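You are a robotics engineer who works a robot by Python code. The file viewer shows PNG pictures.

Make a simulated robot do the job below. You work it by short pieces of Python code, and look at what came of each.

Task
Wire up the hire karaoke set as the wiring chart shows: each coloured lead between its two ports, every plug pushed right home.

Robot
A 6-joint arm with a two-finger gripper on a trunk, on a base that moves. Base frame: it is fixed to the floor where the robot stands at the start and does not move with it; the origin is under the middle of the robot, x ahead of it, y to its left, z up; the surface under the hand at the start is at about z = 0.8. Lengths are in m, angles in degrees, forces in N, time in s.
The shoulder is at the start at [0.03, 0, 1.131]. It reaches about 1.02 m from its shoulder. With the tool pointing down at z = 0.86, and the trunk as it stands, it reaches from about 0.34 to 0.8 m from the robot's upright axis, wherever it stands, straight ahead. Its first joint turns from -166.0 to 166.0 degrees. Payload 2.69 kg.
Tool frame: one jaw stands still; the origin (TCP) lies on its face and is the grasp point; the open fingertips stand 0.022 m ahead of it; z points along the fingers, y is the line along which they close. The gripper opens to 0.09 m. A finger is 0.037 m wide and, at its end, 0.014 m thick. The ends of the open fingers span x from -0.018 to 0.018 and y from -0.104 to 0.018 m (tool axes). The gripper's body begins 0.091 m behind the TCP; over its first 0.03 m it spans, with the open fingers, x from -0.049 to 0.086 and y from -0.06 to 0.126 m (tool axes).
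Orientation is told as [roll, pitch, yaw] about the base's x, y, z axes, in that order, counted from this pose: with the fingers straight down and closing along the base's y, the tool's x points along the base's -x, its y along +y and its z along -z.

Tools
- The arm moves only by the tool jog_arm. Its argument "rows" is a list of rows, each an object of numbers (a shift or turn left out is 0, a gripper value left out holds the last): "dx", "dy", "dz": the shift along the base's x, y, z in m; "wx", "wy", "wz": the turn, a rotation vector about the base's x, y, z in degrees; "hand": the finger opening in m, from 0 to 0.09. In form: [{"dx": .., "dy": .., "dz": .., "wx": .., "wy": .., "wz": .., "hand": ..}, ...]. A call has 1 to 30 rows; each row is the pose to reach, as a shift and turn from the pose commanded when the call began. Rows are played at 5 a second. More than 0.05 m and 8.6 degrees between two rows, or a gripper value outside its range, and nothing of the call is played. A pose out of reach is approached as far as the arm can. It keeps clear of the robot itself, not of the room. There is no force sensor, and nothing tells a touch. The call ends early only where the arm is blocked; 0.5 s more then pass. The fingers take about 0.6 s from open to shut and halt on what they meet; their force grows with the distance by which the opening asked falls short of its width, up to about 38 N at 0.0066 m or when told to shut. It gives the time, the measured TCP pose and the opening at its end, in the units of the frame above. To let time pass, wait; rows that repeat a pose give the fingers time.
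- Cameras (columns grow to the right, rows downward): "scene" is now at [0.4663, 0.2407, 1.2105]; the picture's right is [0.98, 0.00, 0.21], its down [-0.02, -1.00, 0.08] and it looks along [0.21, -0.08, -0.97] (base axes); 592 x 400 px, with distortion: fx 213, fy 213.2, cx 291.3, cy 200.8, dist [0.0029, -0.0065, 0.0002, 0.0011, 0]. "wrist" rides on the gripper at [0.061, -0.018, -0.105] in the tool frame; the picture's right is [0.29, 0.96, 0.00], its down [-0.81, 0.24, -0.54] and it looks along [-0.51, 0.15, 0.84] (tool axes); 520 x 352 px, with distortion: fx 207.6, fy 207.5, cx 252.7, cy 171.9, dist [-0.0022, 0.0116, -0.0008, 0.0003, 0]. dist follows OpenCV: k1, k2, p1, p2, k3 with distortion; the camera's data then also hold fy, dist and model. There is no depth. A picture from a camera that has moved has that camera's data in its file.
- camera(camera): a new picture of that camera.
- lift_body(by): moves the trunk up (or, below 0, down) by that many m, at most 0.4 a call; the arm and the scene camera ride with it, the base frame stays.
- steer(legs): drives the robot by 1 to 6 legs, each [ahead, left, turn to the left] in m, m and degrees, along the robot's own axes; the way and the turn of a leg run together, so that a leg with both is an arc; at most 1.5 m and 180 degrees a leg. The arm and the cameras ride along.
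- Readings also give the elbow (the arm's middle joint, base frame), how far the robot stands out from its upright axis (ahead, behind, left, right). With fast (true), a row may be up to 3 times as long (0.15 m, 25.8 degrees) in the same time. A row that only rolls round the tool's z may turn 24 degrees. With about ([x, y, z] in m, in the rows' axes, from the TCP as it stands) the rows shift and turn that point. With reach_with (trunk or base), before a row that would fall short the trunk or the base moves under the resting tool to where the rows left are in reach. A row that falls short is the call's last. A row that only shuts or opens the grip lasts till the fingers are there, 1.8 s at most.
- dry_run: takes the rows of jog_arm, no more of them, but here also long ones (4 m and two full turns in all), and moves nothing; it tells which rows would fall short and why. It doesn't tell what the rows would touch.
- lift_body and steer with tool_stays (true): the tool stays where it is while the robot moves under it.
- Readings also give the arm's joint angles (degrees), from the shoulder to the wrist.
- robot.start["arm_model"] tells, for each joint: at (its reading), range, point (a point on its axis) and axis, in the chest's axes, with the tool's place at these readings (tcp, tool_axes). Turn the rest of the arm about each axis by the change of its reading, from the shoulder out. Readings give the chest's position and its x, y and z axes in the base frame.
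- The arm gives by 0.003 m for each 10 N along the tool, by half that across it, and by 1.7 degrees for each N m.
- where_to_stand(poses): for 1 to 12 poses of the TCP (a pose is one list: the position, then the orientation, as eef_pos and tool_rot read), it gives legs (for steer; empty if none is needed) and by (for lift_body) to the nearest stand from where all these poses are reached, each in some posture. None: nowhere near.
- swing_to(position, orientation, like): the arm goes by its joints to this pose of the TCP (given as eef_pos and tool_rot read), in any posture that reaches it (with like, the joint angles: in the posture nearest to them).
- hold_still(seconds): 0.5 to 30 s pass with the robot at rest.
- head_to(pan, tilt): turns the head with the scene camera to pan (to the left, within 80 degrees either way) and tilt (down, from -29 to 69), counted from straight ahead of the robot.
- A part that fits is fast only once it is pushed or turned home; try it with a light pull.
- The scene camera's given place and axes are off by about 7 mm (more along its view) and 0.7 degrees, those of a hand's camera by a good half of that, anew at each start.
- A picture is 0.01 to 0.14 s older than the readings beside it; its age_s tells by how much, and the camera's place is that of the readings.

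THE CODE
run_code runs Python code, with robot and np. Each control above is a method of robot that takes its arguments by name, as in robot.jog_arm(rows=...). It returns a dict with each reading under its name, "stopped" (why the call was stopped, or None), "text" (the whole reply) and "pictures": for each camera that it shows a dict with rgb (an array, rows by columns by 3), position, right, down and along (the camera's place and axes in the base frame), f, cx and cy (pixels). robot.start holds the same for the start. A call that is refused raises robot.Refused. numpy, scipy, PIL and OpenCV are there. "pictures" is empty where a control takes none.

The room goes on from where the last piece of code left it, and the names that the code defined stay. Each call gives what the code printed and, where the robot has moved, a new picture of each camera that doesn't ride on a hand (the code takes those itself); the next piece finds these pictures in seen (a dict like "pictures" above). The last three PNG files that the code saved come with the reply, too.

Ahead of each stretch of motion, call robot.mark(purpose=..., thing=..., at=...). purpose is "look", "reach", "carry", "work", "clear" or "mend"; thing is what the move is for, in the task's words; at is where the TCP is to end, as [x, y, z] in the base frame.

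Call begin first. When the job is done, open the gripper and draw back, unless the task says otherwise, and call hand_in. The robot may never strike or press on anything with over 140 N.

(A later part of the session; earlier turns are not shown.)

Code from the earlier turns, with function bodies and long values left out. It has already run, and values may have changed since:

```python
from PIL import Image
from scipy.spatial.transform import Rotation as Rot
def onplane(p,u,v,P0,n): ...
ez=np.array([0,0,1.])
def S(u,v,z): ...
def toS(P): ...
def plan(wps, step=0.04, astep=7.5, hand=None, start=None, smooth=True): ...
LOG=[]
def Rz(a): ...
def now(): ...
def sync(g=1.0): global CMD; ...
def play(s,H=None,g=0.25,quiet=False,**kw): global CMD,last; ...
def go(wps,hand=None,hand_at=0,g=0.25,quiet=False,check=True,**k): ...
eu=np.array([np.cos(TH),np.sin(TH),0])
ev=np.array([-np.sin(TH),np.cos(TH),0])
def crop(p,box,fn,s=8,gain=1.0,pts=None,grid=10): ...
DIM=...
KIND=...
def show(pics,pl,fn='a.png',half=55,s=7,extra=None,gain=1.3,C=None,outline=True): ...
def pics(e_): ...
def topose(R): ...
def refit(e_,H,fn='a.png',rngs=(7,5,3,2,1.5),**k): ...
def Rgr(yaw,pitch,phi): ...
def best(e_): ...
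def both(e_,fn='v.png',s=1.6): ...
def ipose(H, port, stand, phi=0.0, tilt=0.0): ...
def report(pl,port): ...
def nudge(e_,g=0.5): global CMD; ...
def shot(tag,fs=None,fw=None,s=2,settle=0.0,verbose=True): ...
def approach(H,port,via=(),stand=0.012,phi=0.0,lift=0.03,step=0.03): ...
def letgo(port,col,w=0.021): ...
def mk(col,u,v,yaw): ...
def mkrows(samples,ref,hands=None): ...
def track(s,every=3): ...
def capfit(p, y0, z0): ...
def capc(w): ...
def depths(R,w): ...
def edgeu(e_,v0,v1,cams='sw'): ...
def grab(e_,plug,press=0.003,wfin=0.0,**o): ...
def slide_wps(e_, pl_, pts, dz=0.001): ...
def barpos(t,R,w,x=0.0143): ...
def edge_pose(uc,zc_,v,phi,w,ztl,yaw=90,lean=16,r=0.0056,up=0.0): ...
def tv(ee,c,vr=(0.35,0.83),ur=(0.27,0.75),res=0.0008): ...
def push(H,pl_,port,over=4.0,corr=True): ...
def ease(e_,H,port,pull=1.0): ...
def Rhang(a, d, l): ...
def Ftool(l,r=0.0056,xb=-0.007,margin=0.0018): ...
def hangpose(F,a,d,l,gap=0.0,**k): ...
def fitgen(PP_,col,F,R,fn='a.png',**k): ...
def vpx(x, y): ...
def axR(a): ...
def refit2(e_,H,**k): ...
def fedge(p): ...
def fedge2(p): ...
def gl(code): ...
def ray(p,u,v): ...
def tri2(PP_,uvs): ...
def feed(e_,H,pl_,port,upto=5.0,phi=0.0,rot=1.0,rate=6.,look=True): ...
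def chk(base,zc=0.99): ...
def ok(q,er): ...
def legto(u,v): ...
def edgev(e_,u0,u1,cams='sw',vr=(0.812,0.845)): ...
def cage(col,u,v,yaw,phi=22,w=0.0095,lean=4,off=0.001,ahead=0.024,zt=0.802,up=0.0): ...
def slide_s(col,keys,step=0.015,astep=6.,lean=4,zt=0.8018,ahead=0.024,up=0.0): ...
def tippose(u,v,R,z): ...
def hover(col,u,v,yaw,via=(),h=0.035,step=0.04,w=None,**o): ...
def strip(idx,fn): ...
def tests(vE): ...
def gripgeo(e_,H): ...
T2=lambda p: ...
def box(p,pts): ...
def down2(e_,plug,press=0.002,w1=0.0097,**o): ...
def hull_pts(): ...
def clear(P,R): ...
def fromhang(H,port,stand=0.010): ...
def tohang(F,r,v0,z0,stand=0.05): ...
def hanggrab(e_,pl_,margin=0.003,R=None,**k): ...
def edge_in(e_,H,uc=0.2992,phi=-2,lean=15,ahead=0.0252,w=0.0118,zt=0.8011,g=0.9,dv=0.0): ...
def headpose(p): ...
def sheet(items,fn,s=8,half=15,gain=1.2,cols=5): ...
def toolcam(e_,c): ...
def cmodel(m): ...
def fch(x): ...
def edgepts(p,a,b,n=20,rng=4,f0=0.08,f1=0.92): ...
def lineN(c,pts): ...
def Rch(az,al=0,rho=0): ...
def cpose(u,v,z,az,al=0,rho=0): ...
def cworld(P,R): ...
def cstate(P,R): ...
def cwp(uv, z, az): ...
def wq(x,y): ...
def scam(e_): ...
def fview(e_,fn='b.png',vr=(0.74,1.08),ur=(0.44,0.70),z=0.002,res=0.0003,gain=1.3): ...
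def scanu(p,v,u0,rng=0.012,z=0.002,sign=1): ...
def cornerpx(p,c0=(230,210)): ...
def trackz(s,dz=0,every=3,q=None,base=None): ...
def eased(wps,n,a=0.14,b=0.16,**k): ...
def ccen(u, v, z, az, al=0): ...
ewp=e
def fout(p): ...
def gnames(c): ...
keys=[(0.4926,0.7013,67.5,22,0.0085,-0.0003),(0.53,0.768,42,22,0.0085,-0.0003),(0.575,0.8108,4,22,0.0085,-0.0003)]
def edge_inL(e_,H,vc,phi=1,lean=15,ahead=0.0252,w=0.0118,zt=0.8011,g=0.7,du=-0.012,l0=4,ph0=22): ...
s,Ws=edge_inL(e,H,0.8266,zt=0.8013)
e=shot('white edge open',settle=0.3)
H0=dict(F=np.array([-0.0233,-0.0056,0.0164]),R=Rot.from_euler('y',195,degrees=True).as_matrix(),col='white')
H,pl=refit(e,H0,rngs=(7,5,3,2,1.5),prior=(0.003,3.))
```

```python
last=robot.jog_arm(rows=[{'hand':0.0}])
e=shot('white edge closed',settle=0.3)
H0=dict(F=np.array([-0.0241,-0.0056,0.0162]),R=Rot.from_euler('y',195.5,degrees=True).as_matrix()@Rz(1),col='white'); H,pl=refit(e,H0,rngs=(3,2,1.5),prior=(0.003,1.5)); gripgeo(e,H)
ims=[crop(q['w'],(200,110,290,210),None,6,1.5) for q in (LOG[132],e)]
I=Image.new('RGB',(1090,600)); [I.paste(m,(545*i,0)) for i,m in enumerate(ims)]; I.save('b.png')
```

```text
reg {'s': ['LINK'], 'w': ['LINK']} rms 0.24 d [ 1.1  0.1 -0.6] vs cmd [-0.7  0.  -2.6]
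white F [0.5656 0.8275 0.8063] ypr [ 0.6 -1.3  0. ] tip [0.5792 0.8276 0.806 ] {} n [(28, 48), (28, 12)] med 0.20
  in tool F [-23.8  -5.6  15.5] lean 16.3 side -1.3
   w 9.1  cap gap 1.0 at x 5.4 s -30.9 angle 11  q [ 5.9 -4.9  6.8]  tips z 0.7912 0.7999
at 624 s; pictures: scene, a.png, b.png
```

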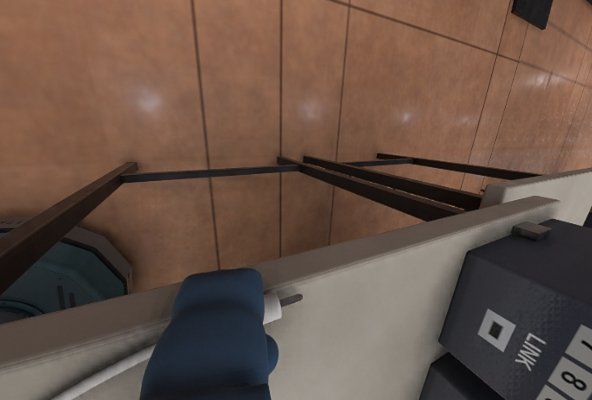

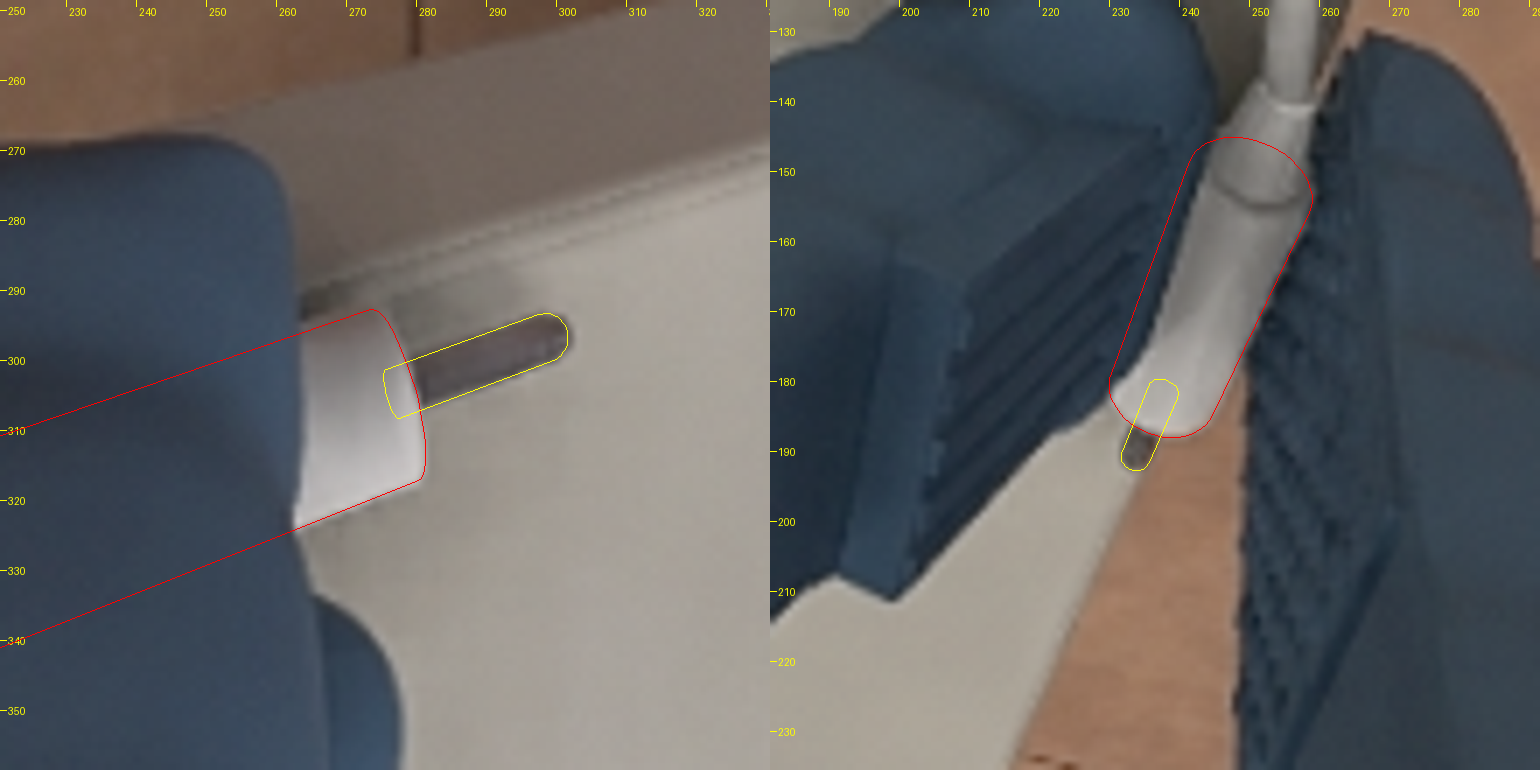

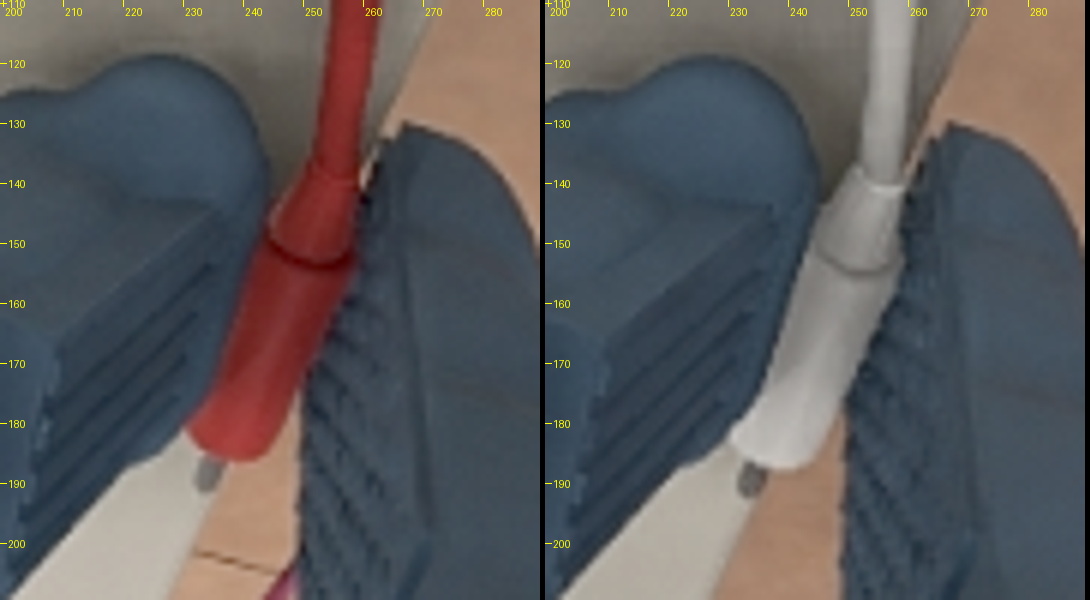

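```python
Hw=H; nudge(e,0.5); t,R=now()
wW=[(t+S(0,0.002,0.04),R),(S(0.49,0.73,1.12),Rgr(0,24,3)),(S(0.45,0.67,1.385),Rgr(0,30,10)),(S(0.30,0.775,1.37),Rgr(0,20,24)),(S(0.29,0.78,1.26),Rgr(0,18,15))]
s=plan(wW,step=0.035); print(len(s)); track(s,3)
```

```text
28
0 [0.539 0.833 0.835] [-54.  40.   0.  91. -15.  39.  55.] 0.0
3 [0.525 0.805 0.929] [-54.  28.   0.  95. -16.  44.  54.] 0.0
6 [0.508 0.769 1.022] [-53.  17.   0.  98. -17.  49.  54.] 0.0
9 [0.491 0.733 1.115] [-52.   8.   0.  97. -17.  57.  51.] 0.0
12 [0.476 0.709 1.211] [-51.   2.   0.  90. -15.  66.  48.] 0.0
15 [0.462 0.687 1.309] [-50.  -1.   0.  79. -13.  76.  44.] 0.0
18 [0.431 0.683 1.382] [-51.  -2.   0.  68. -11.  85.  44.] 0.0
21 [0.35  0.74  1.375] [-62.  -5.   0.  72.  -8.  84.  56.] 0.0
24 [0.296 0.777 1.33 ] [-70.  -7.   0.  81.  -8.  79.  65.] 0.0
27 [0.29 0.78 1.26] [-72.  -7.   0.  91. -10.  75.  67.] 0.0
at 624 s; pictures: none, as the robot has not moved
```

```python
robot.mark(purpose='carry',thing='white lead to AMP MUSIC L',at=ipose(Hw,'MUSL',0.012)[0].tolist())
go(wW,step=0.034,g=0.5)
e=shot('white hung',settle=0.3); both(e,'v.png'); Hw,pl=refit2(e,Hw,rngs=(3,2,1.5),prior=(0.003,2.))
```

```text
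t 629.9 uvz [0.289  0.7778 1.2589] err mm [-1.  -2.2 -1.1] aerr 0.39 w 0.0091 q [-72.7, -7.0, 0.0, 91.1, -10.6, 74.8, 67.5] zc 0.9927
  reg {'s': ['MUSL', 'SPKL', 'LIN', 'OUTL', 'PVID', 'PPAD', 'SVID'], 'w': ['MUSL', 'SPKL', 'LIN', 'OUTL', 'PPAD']} rms 0.20 d [ 0.8 -0.6 -1.2] vs cmd [ 0.6 -0.3 -2.5]
white F [0.3176 0.7752 1.2484] axis [ 0.999 -0.039  0.03 ]
  in tool F [-23.8  -5.7  15.6] lean 16.0 side -1.9
at 630 s; pictures: scene, v.png, a.png
```

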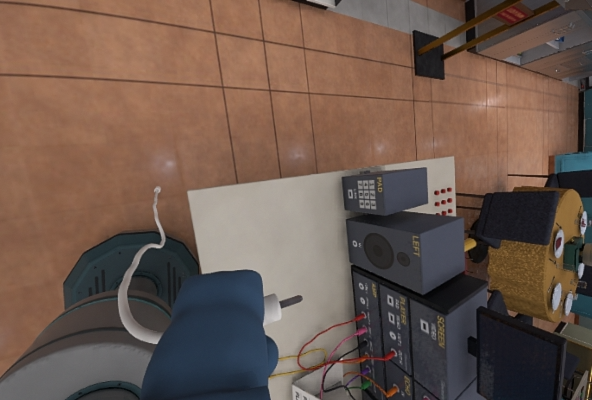

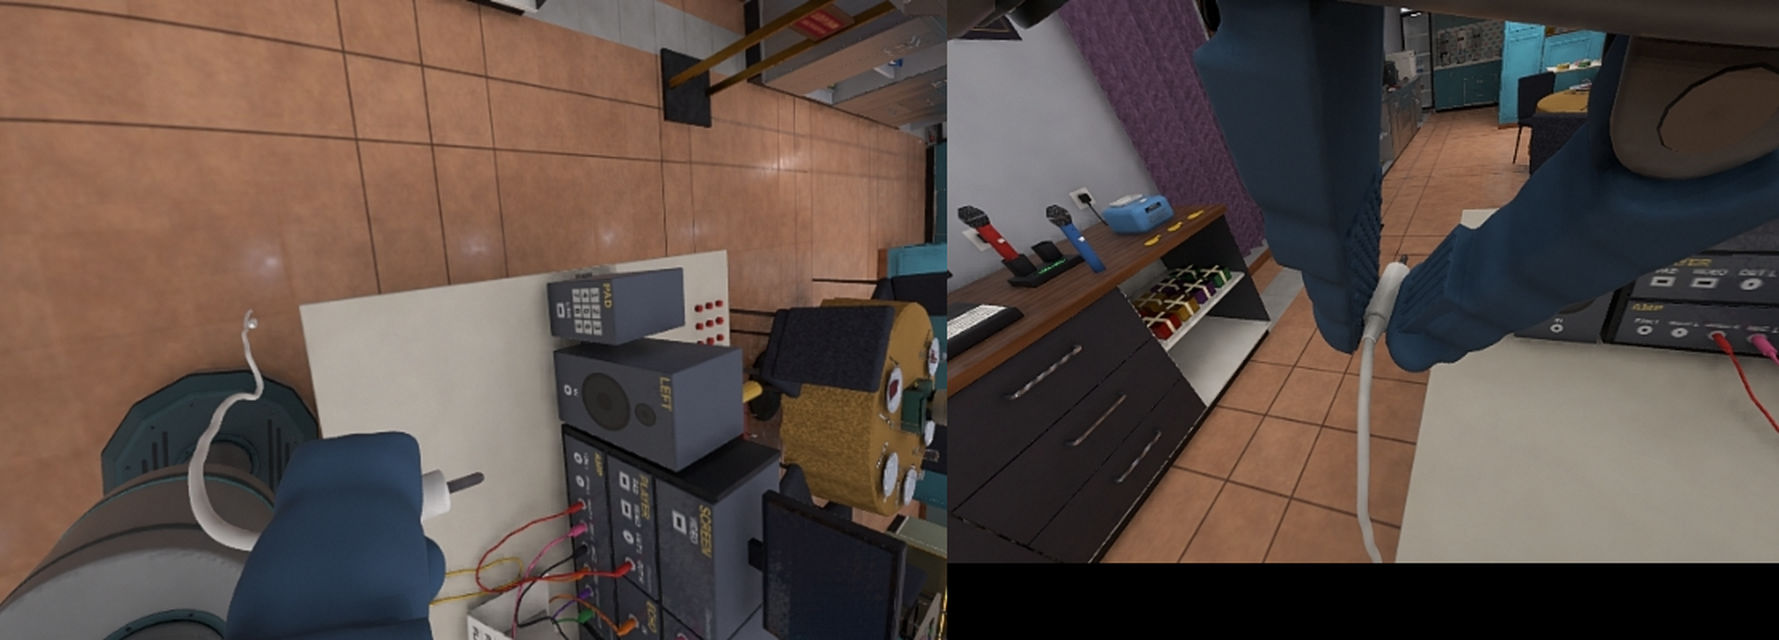

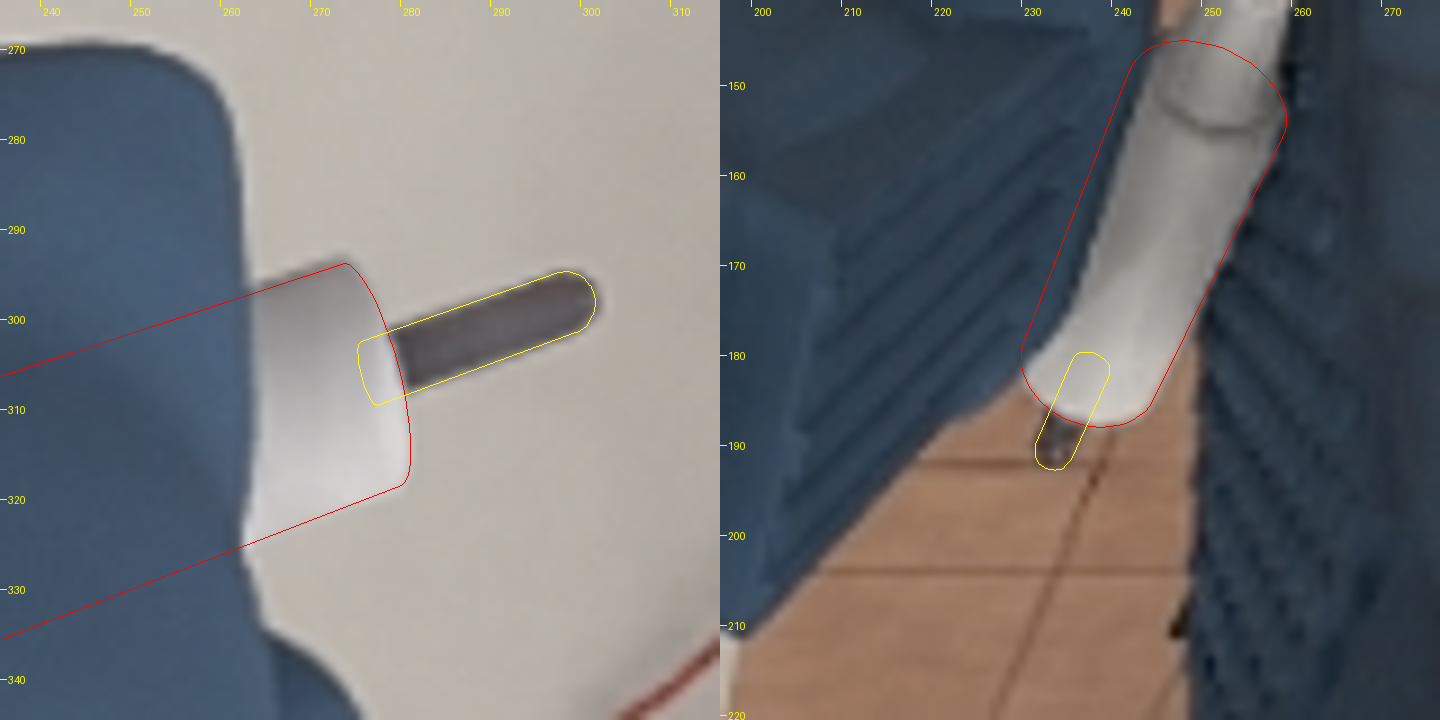

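```python
last=robot.steer(legs=legto(0.03,0.075)); sync(1.0); print(toS(now()[0]),last['robot x, y, heading'])
P,R=ipose(Hw,'MUSL',0.011); print(toS(P),clear(*ipose(Hw,'MUSL',-0.0136)))
via=[(S(0.42,0.452,1.09),Rgr(0,17,6)),(S(0.585,0.43,0.925),None)]
s=plan([(v[0],R if v[1] is None else v[1]) for v in via]+[(P,R)],step=0.03); track(s,4); print(min(clear(p,R_)[1] for p,R_ in s))
```

```text
[0.2907 0.4628 1.2574] [0.0208, 0.0868, -1.5]
[0.6923 0.4114 0.8567] ('stack', np.float64(0.001), 'minz 0.907')
0 [0.301 0.462 1.245] [-71.  -6.   0.  92. -10.  73.  66.] 0.0
4 [0.372 0.456 1.152] [-63.   0.   0.  99. -10.  63.  59.] 0.0
8 [0.447 0.448 1.063] [-56.  10.   0. 101. -11.  55.  53.] 0.0
12 [0.529 0.437 0.981] [-49.  22.   0.  97. -12.  48.  47.] 0.0
16 [0.617 0.425 0.905] [-43.  35.   0.  88. -12.  44.  41.] 0.0
20 [0.692 0.411 0.857] [-38.  46.   0.  76. -11.  45.  35.] 0.0
0.026
at 637 s; pictures: scene
```

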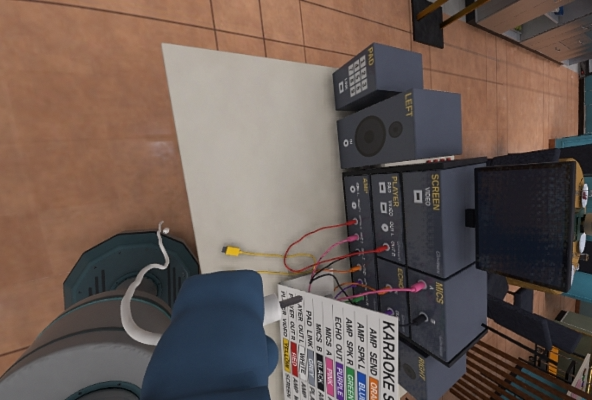

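```python
e,Hw,pl=approach(Hw,'MUSL',via,stand=0.011,lift=0)
```

```text
t 642.1 uvz [0.691  0.4111 0.8559] err mm [-1.3 -0.3 -0.8] aerr 0.24 w 0.0091 q [-38.6, 44.7, 0.0, 77.6, -11.2, 43.9, 35.9] zc 0.9936
  reg {'s': ['MUSL', 'SPKL'], 'w': ['MUSL', 'LIN']} rms 0.13 d [ 0.5  0.1 -0.5] vs cmd [-1.5  0.5 -0.9]
white F [0.7183 0.4064 0.847 ] ypr [1.9 1.1 0. ] tip [0.7319 0.4068 0.8472] {} n [(28, 37), (0, 14)] med 0.18
  in tool F [-23.9  -6.3  16. ] lean 15.1 side 0.2
  tip-port [-12.3   0.2  -1. ]  face-port [-25.9  -0.3  -1.2] ypr [1.9 1.1 0. ]
at 643 s; pictures: scene, v.png, a.png
```

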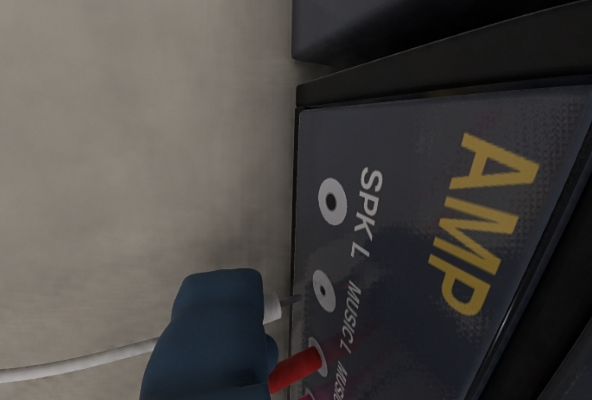

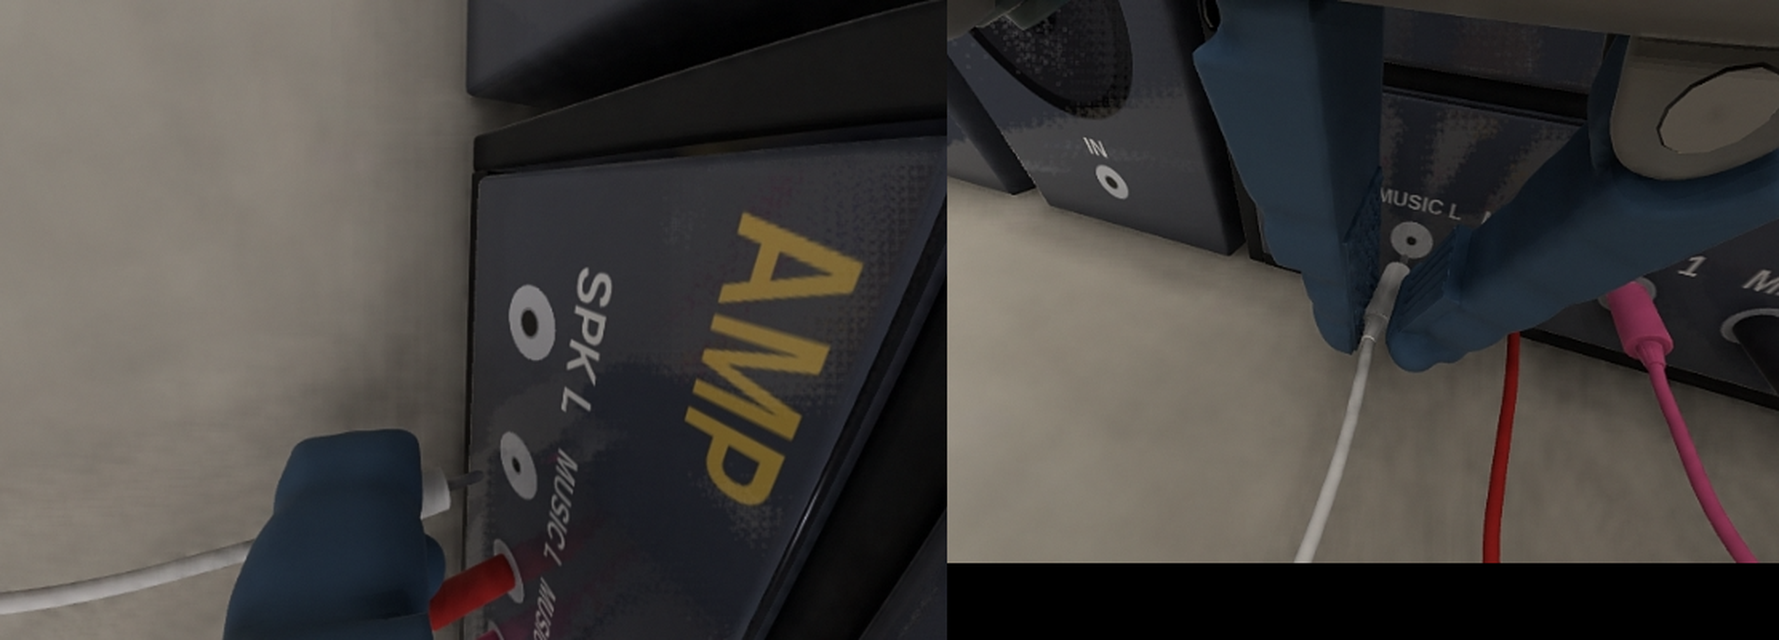

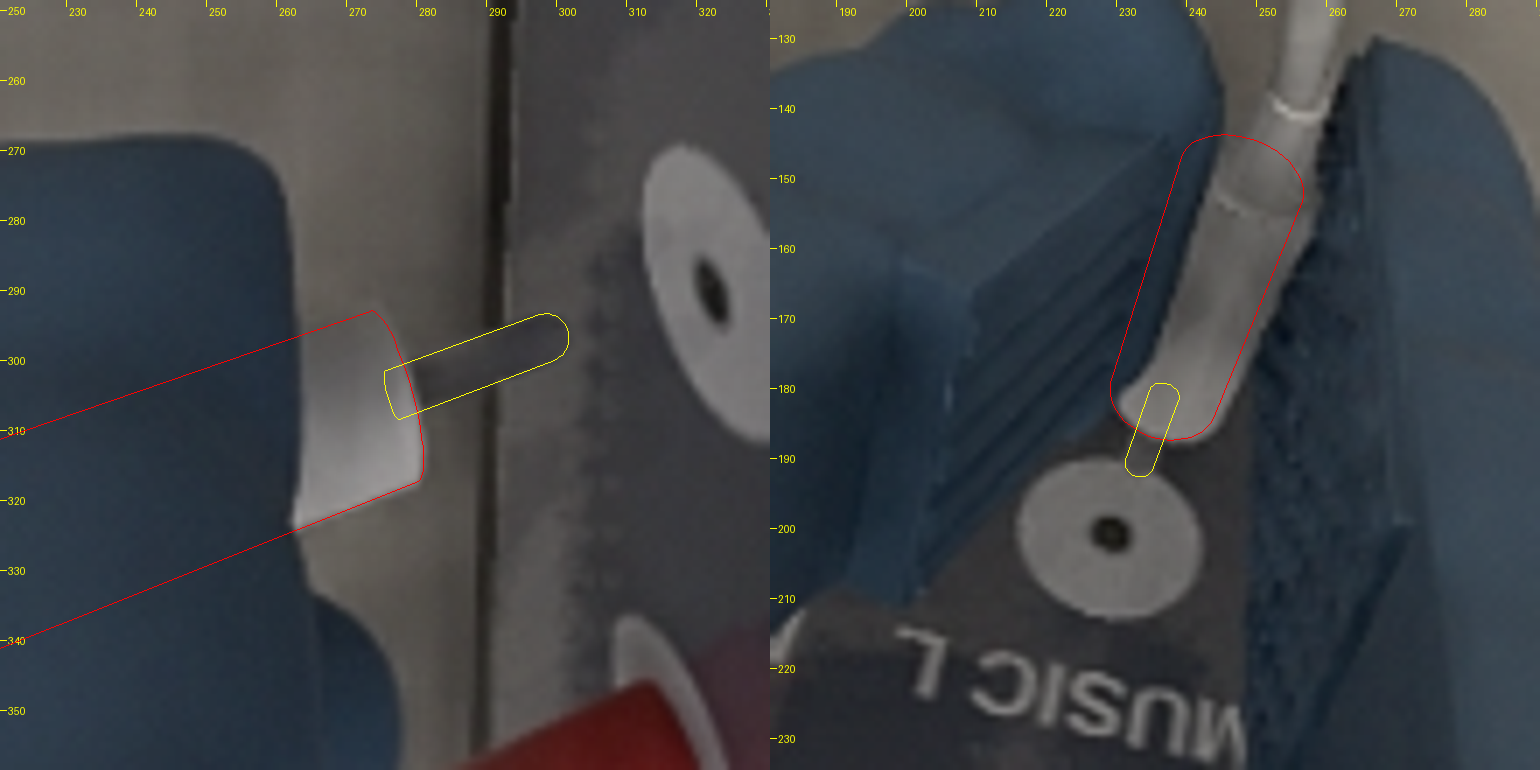

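```python
def mkH(col,F,lean,side,roll=0):
    l,s_=np.radians([lean,side]); a=np.array([-np.cos(l)*np.cos(s_),np.sin(s_),np.sin(l)*np.cos(s_)]); y=np.array([0,1.,0]); y=y-a*(y@a); y/=np.linalg.norm(y)
    return dict(F=np.array(F)*1e-3,R=np.stack([a,y,np.cross(a,y)],1)@Rot.from_euler('x',roll,degrees=True).as_matrix(),col=col)
def plof(e_,H):
    t,R=best(e_); d=DIM[KIND[H['col']]]; F=t+R@H['F']; Rp=R@H['R']; return dict(F=F,R=Rp,ypr=np.array(topose(Rp)),d=d,col=H['col'],tip=F+Rp[:,0]*d['T'])
Hw=mkH('white',(-23.85,-5.75,15.65),16.1,-1.6); pl=plof(e,Hw); report(pl,'MUSL')
e,Hn,pl=feed(e,Hw,pl,'MUSL',upto=4.5); report(plof(e,Hw),'MUSL')
```

```text
tip-port [-12.5   0.3  -0.9]  face-port [-26.1   0.2  -0.9] ypr [ 0.1  0.  -0.1]
t 644.2 uvz [0.7066 0.4129 0.8566] err mm [-2.6  1.7 -0.9] aerr 0.17 w 0.0091 q [-37.8, 46.7, 0.0, 73.4, -10.5, 46.0, 34.3] zc 0.9936
  reg {'s': ['SPKL'], 'w': ['LIN']} rms 0.06 d [ 0.2 -0.4 -0. ] vs cmd [-2.4  0.9 -0.6]
white F [0.734  0.407  0.8486] ypr [-0.1 -0.2  0. ] tip [0.7476 0.407  0.8485] {} n [(16, 0), (0, 0)] med 0.10
  in tool F [-23.6  -5.8  15.5] lean 16.1 side -1.7
  tip-port [3.3 0.3 0.3]  face-port [-10.3   0.3   0.4] ypr [-0.1 -0.2  0. ]
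  tip-port [3.6 0.4 0.3]  face-port [-10.    0.4   0.3] ypr [ 0.  -0.2 -0.1]
at 644 s; pictures: scene, a.png
```

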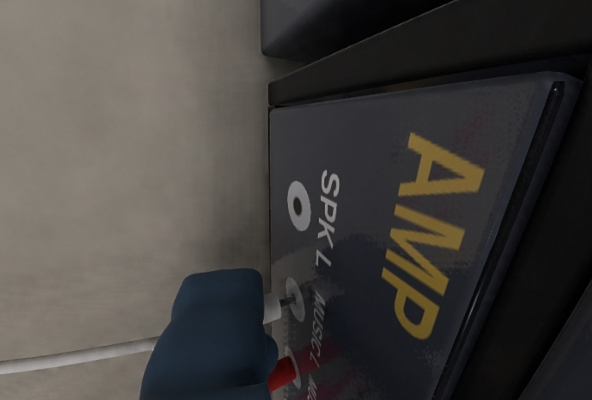

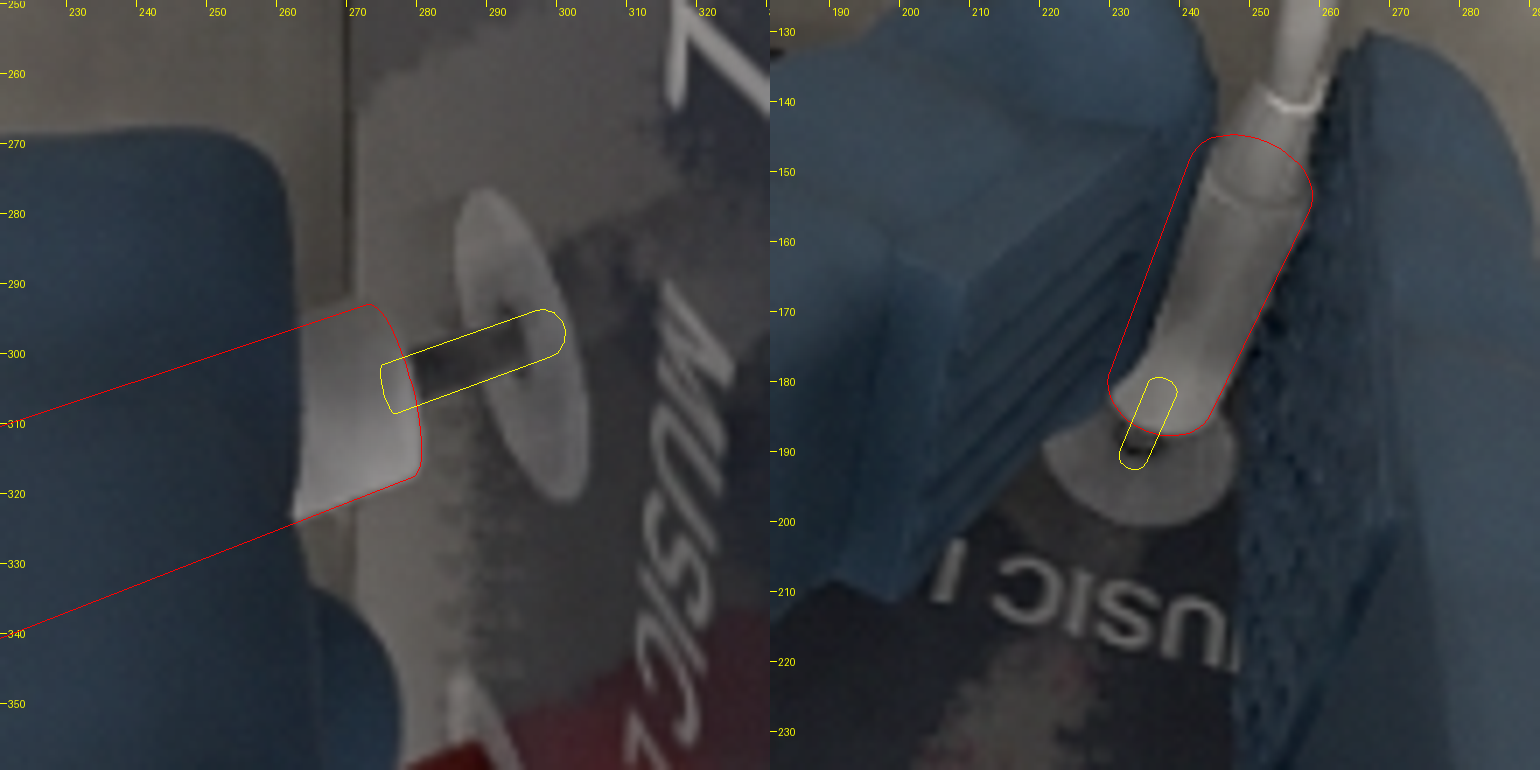

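```python
_refit=refit
def refit(e_,H,fn='a.png',**k):
    try: return _refit(e_,H,fn=fn,**k)
    except UnboundLocalError:
        pl_=plof(e_,H); show(pics(e_),pl_,fn or 'a.png'); return H,pl_
e,Hn,pl=push(Hw,plof(e,Hw),'MUSL',over=3.3); report(plof(e,Hw),'MUSL')
```

```text
t 645.8 uvz [0.7163 0.4122 0.8574] err mm [-6.2  1.2  0. ] aerr 0.60 w 0.0093 q [-37.1, 48.3, 0.0, 70.3, -9.4, 47.8, 32.5] zc 0.9929
  reg {'s': ['SPKL'], 'w': ['LIN']} rms 0.02 d [ 0.1  0.1 -0. ] vs cmd [-5.9  0.7  0.3]
few edges 0
  tip-port [13.3  0.3  0.5]  face-port [-0.3  0.2  0.7] ypr [ 0.4 -0.6  0. ]
  tip-port [13.3  0.3  0.5]  face-port [-0.3  0.2  0.7] ypr [ 0.4 -0.6  0. ]
at 646 s; pictures: scene, a.png
```

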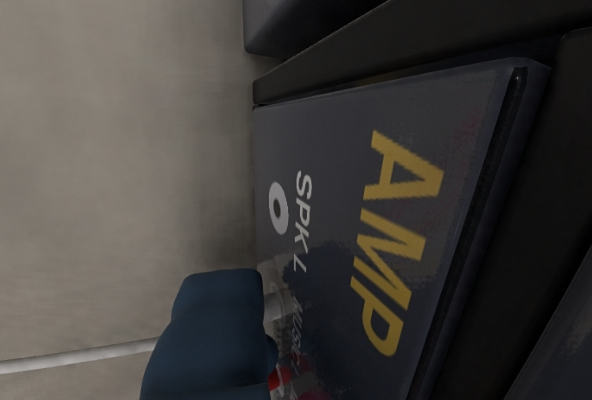

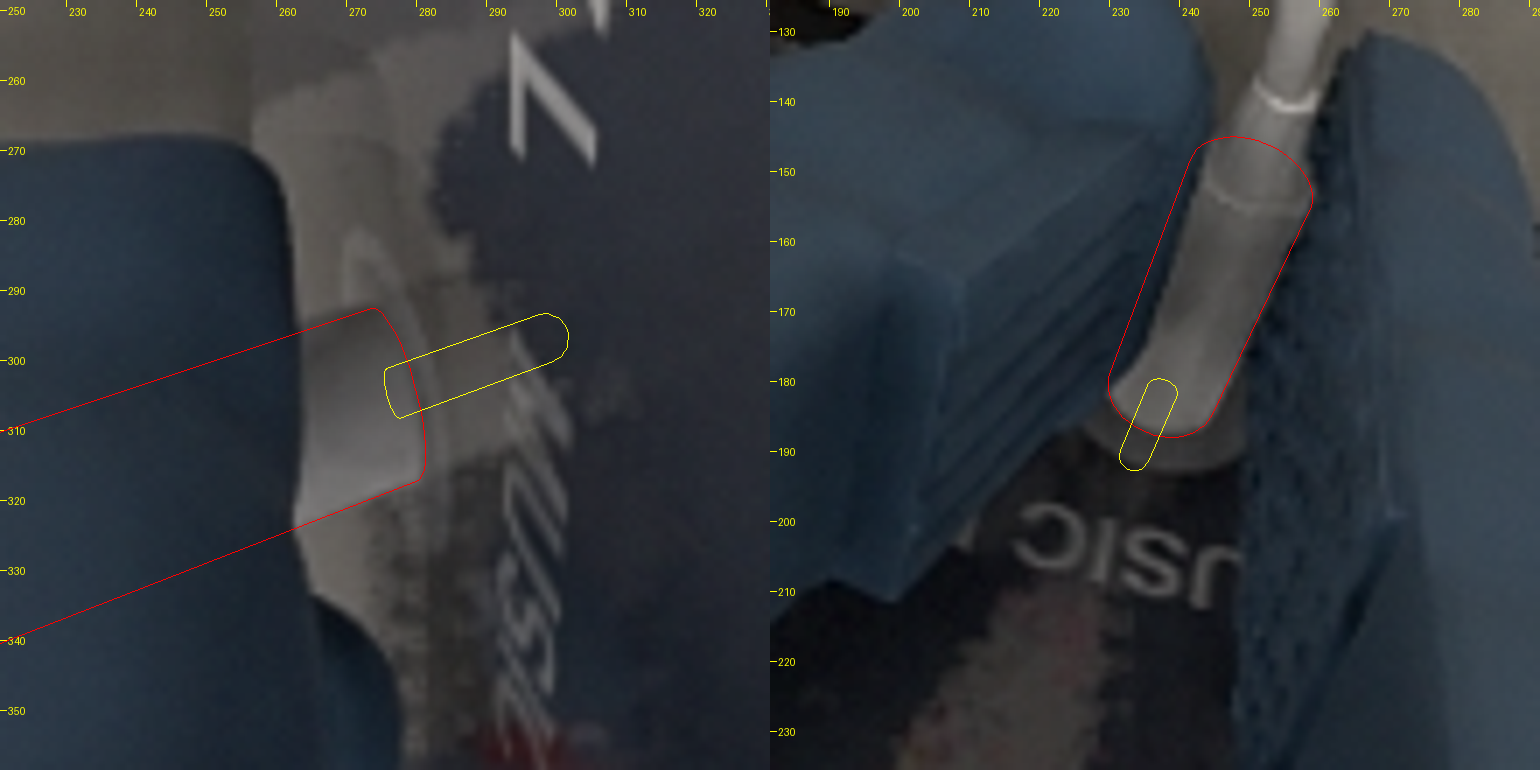

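```python
e,Hn,pl=ease(e,Hw,'MUSL',pull=1.5); report(plof(e,Hw),'MUSL')
```

```text
t 646.9 uvz [0.716  0.4117 0.8573] err mm [ 0.9  0.7 -0.1] aerr 0.51 w 0.0093 q [-37.2, 47.4, 0.0, 71.8, -9.6, 46.5, 32.7] zc 0.9917
  reg {'s': ['SPKL'], 'w': ['LIN']} rms 0.04 d [ 0.3 -0.3 -0.1] vs cmd [ 1.4  0.4 -0. ]
few edges 0
  tip-port [13.4  0.1  0.6]  face-port [-0.2 -0.   0.6] ypr [ 0.6 -0.2  0.2]
  tip-port [13.4  0.1  0.6]  face-port [-0.2 -0.   0.6] ypr [ 0.6 -0.2  0.2]
at 647 s; pictures: scene, a.png
```

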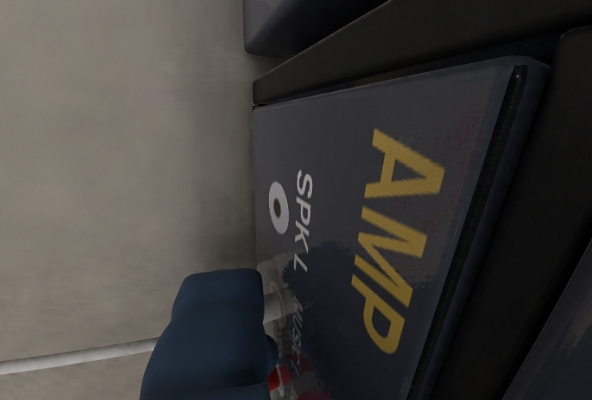

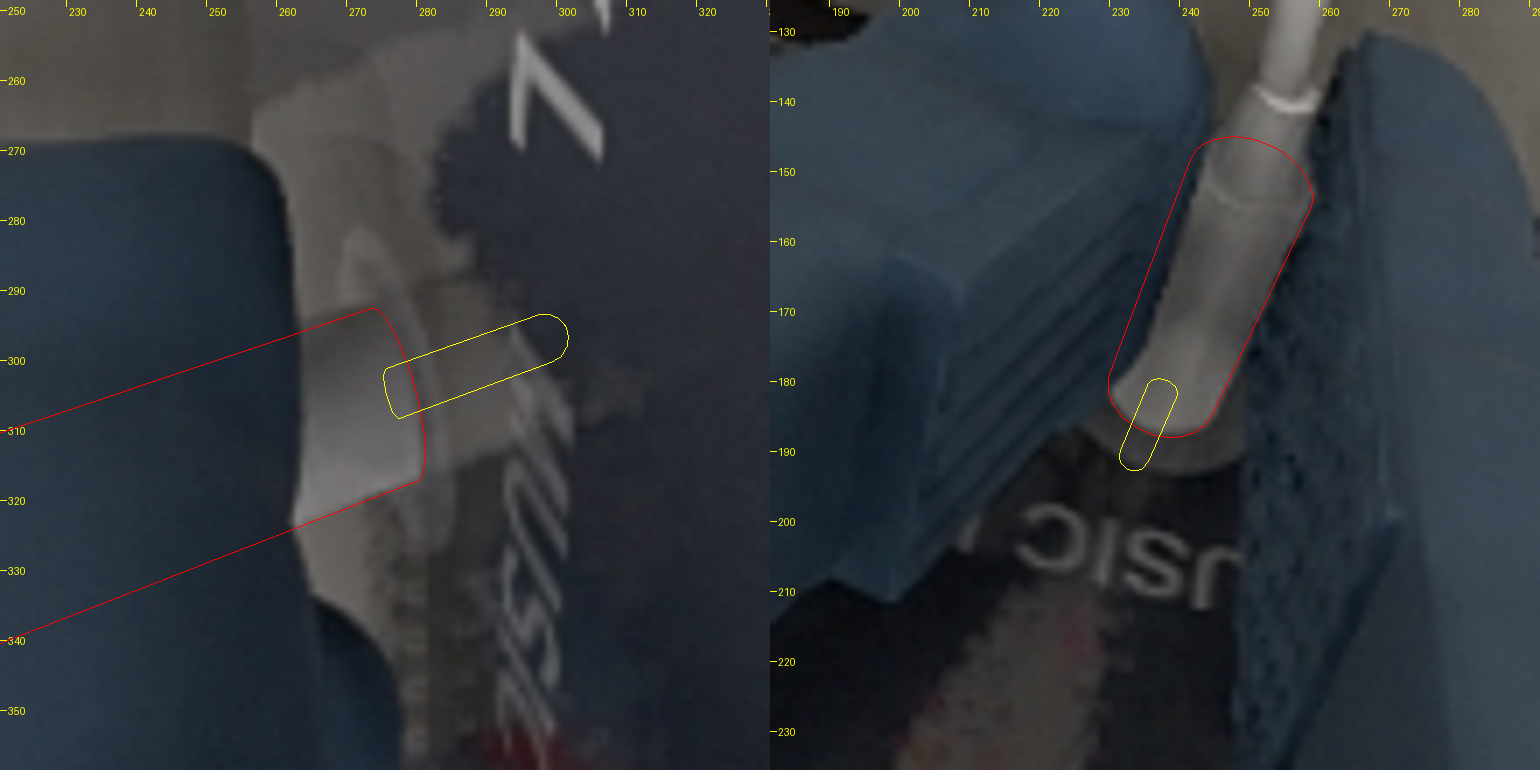

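```python
letgo('MUSL','white',0.018)
wps,Pg=tohang(S(0.255,0.46,0.69),0.0056,0.407,0.87)
t,R=now(); wps=[(t-R[:,2]*0.015-eu*0.015,R)]+wps
s=plan(wps,step=0.04); print(len(s)); track(s,3); print([clear(p,R_)[:2] for p,R_ in s[::3]])
e=shot('white1 free',verbose=False); both(e,'v.png')
```

```text
29
0 [0.689 0.412 0.887] [-39.  43.   0.  77. -11.  46.  35.] 0.0
3 [0.624 0.415 0.912] [-47.  30.   0. 101. -48.  29.  66.] 0.0
6 [0.559 0.421 0.936] [-54.  23.   0. 113. -71.  31.  76.] 0.0
9 [0.494 0.428 0.961] [-61.  16.   0. 119. -69.  36.  58.] 0.0
12 [0.43  0.436 0.985] [-69.  11.   0. 123. -66.  42.  39.] 0.0
15 [0.376 0.441 0.965] [-77.  11.   0. 128. -68.  47.  28.] 0.0
18 [0.324 0.444 0.937] [-85.  13.   0. 132. -70.  50.  17.] 0.0
21 [0.272 0.448 0.908] [-93.  17.   0. 134. -70.  53.   6.] 0.0
24 [0.233 0.45  0.86 ] [-100.   24.    0.  135.  -72.   54.   -4.] 0.0
27 [0.218 0.45  0.781] [-102.   36.    0.  134.  -79.   51.  -10.] 0.0
28 [0.218 0.45  0.768] [-102.   39.    0.  134.  -80.   51.  -10.] 0.0
[('stack', np.float64(0.03)), ('chartlow', np.float64(0.105)), ('chartlow', np.float64(0.092)), ('chartlow', np.float64(0.104)), ('chartlow', np.float64(0.152)), ('chartlow', np.float64(0.183)), ('chartlow', np.float64(0.215)), ('chartlow', np.float64(0.251)), ('chartlow', np.float64(0.284)), ('chartlow', np.float64(0.283))]
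at 649 s; pictures: scene, v.png
```

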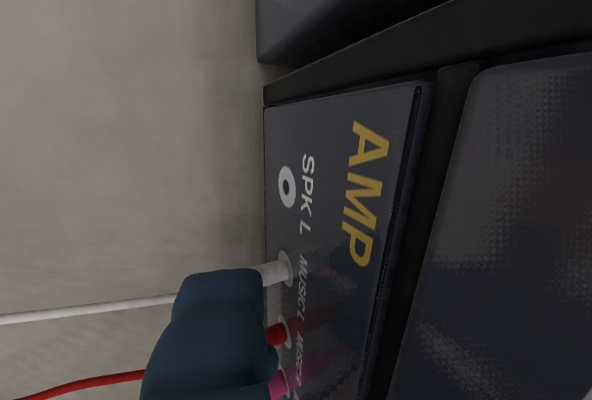

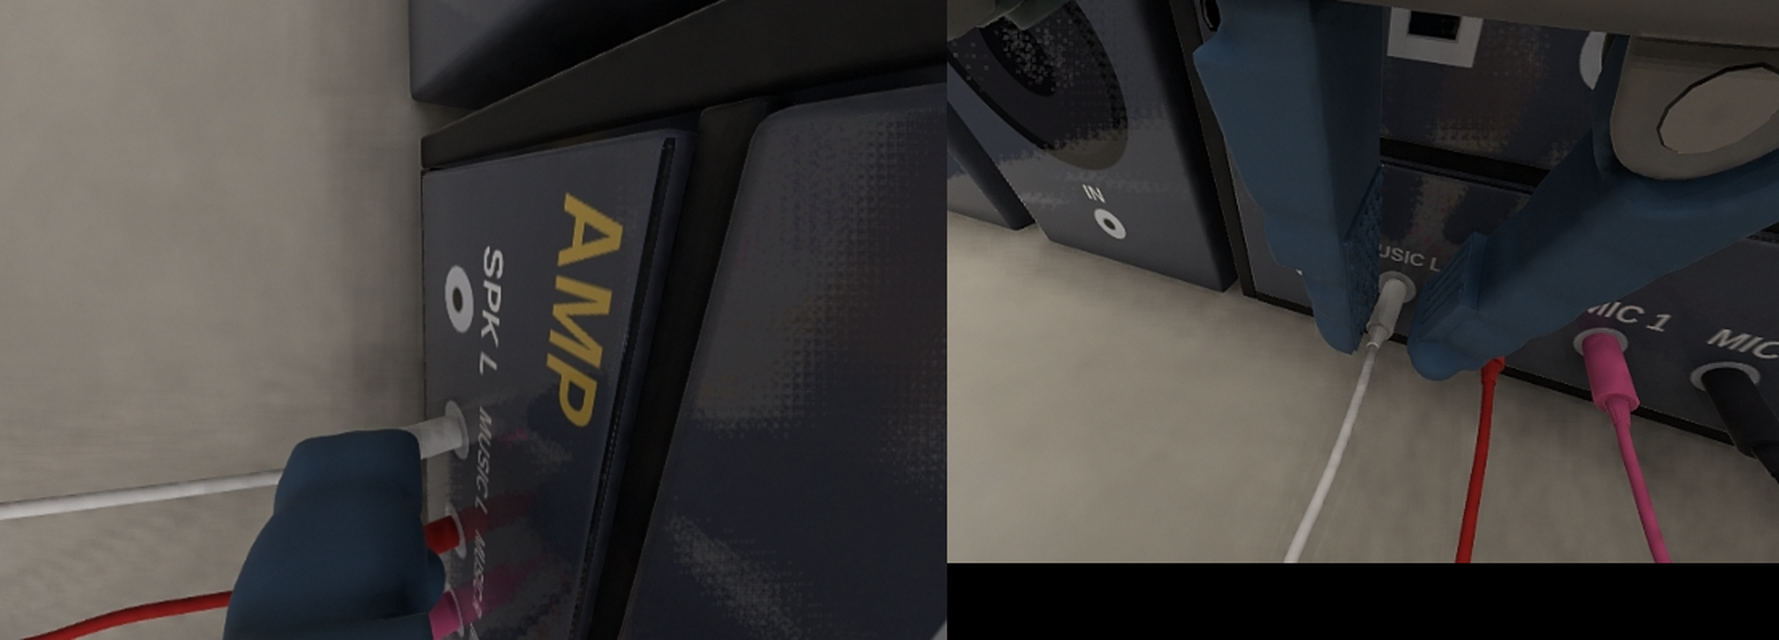

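```python
wps[1]=(wps[1][0]+ev*0.02,wps[1][1]); wps[2]=(wps[2][0]+ev*0.01,wps[2][1])
robot.mark(purpose='reach',thing='white lead, second plug',at=Pg.tolist())
go(wps,hand=0.022,hand_at=0.15,step=0.042,astep=8,g=0)
e=shot('white2 prehang',settle=0.4,verbose=False); both(e,'v.png')
```

```text
t 654.8 uvz [0.2168 0.4464 0.7673] err mm [-1.1 -4.  -0.5] aerr 0.26 w 0.0213 q [-102.0, 37.9, 0.0, 134.6, -79.8, 50.7, -9.5] zc 0.9933
at 655 s; pictures: scene, v.png
```

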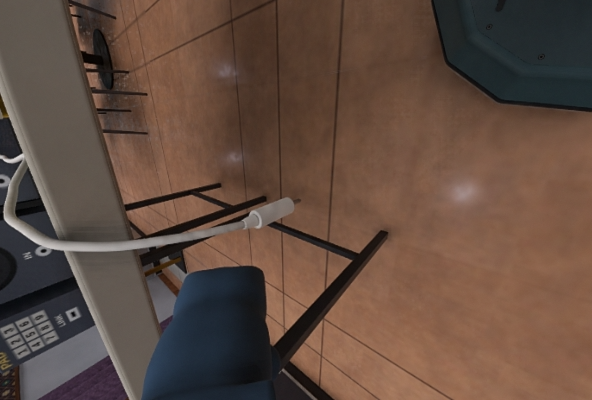

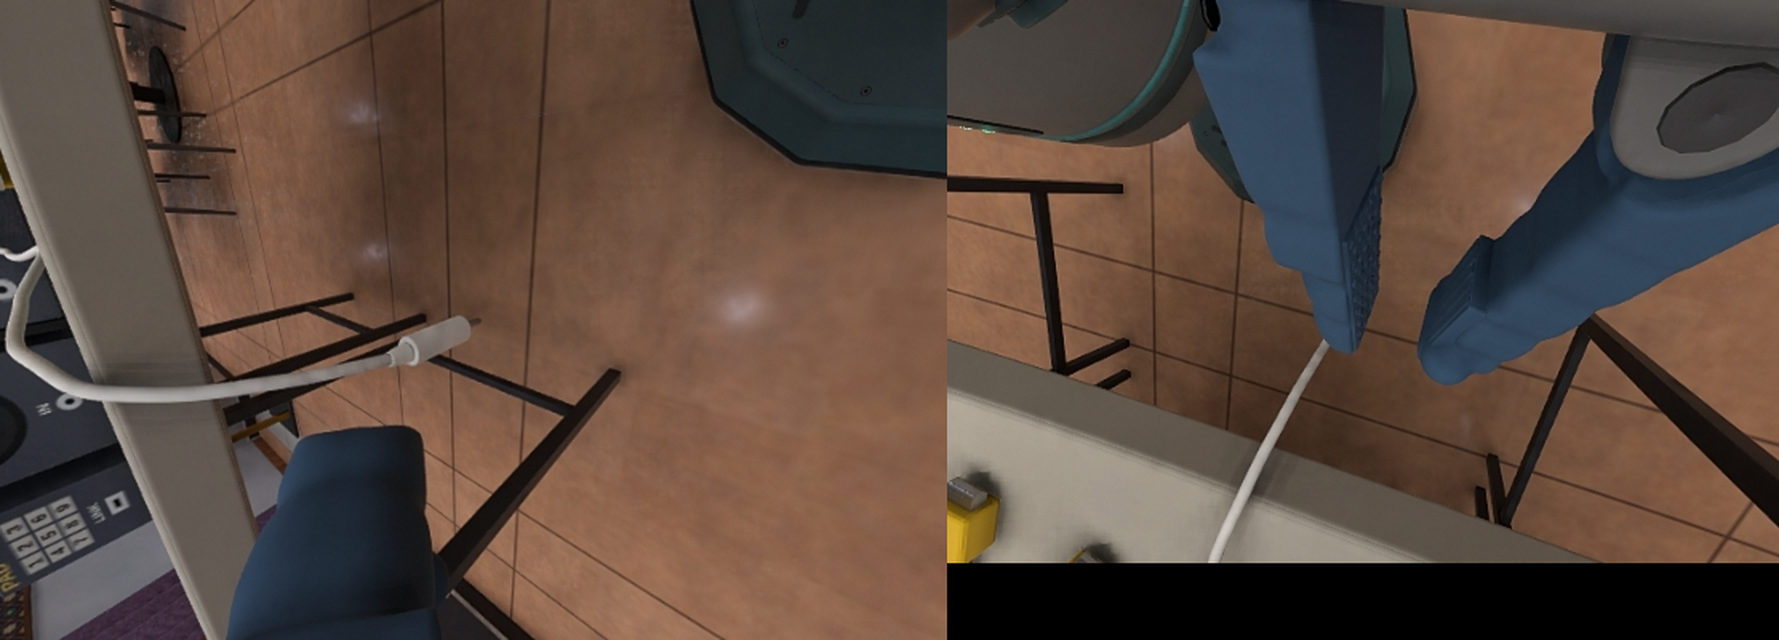

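```python
ps,pw=pics(e)
nW,_=lineN(pw,[wq(1326,343),wq(1300,388),wq(1275,432)])
for q in [(215,234),(245,225),(252,220),(291,204)]:
    print(q,toS(onplane(ps,*q,pw['position'],nW)).round(4))
Fh=onplane(ps,291,204,pw['position'],nW); Rr_=onplane(ps,252,220,pw['position'],nW); print(np.linalg.norm(Fh-Rr_))
def axR_(a):
    a=a/np.linalg.norm(a); y=ev-a*(ev@a); y/=np.linalg.norm(y); return np.stack([a,y,np.cross(a,y)],1)
pl=fitgen([ps],'white',Fh,axR_(-ez),rngs=(7,5,3,2,1.5),prior=(0.005,3.)); show([ps,pw],pl,'a.png',half=45,s=8)
```

```text
(215, 234) [0.2536 0.4276 0.7445]
(245, 225) [0.2493 0.4274 0.7277]
(252, 220) [0.25   0.4265 0.7218]
(291, 204) [0.2459 0.4248 0.6901]
0.03198698841299926
white F [0.2478 0.4257 0.6902] axis [-0.009  0.004 -1.   ]
at 655 s; pictures: a.png
```

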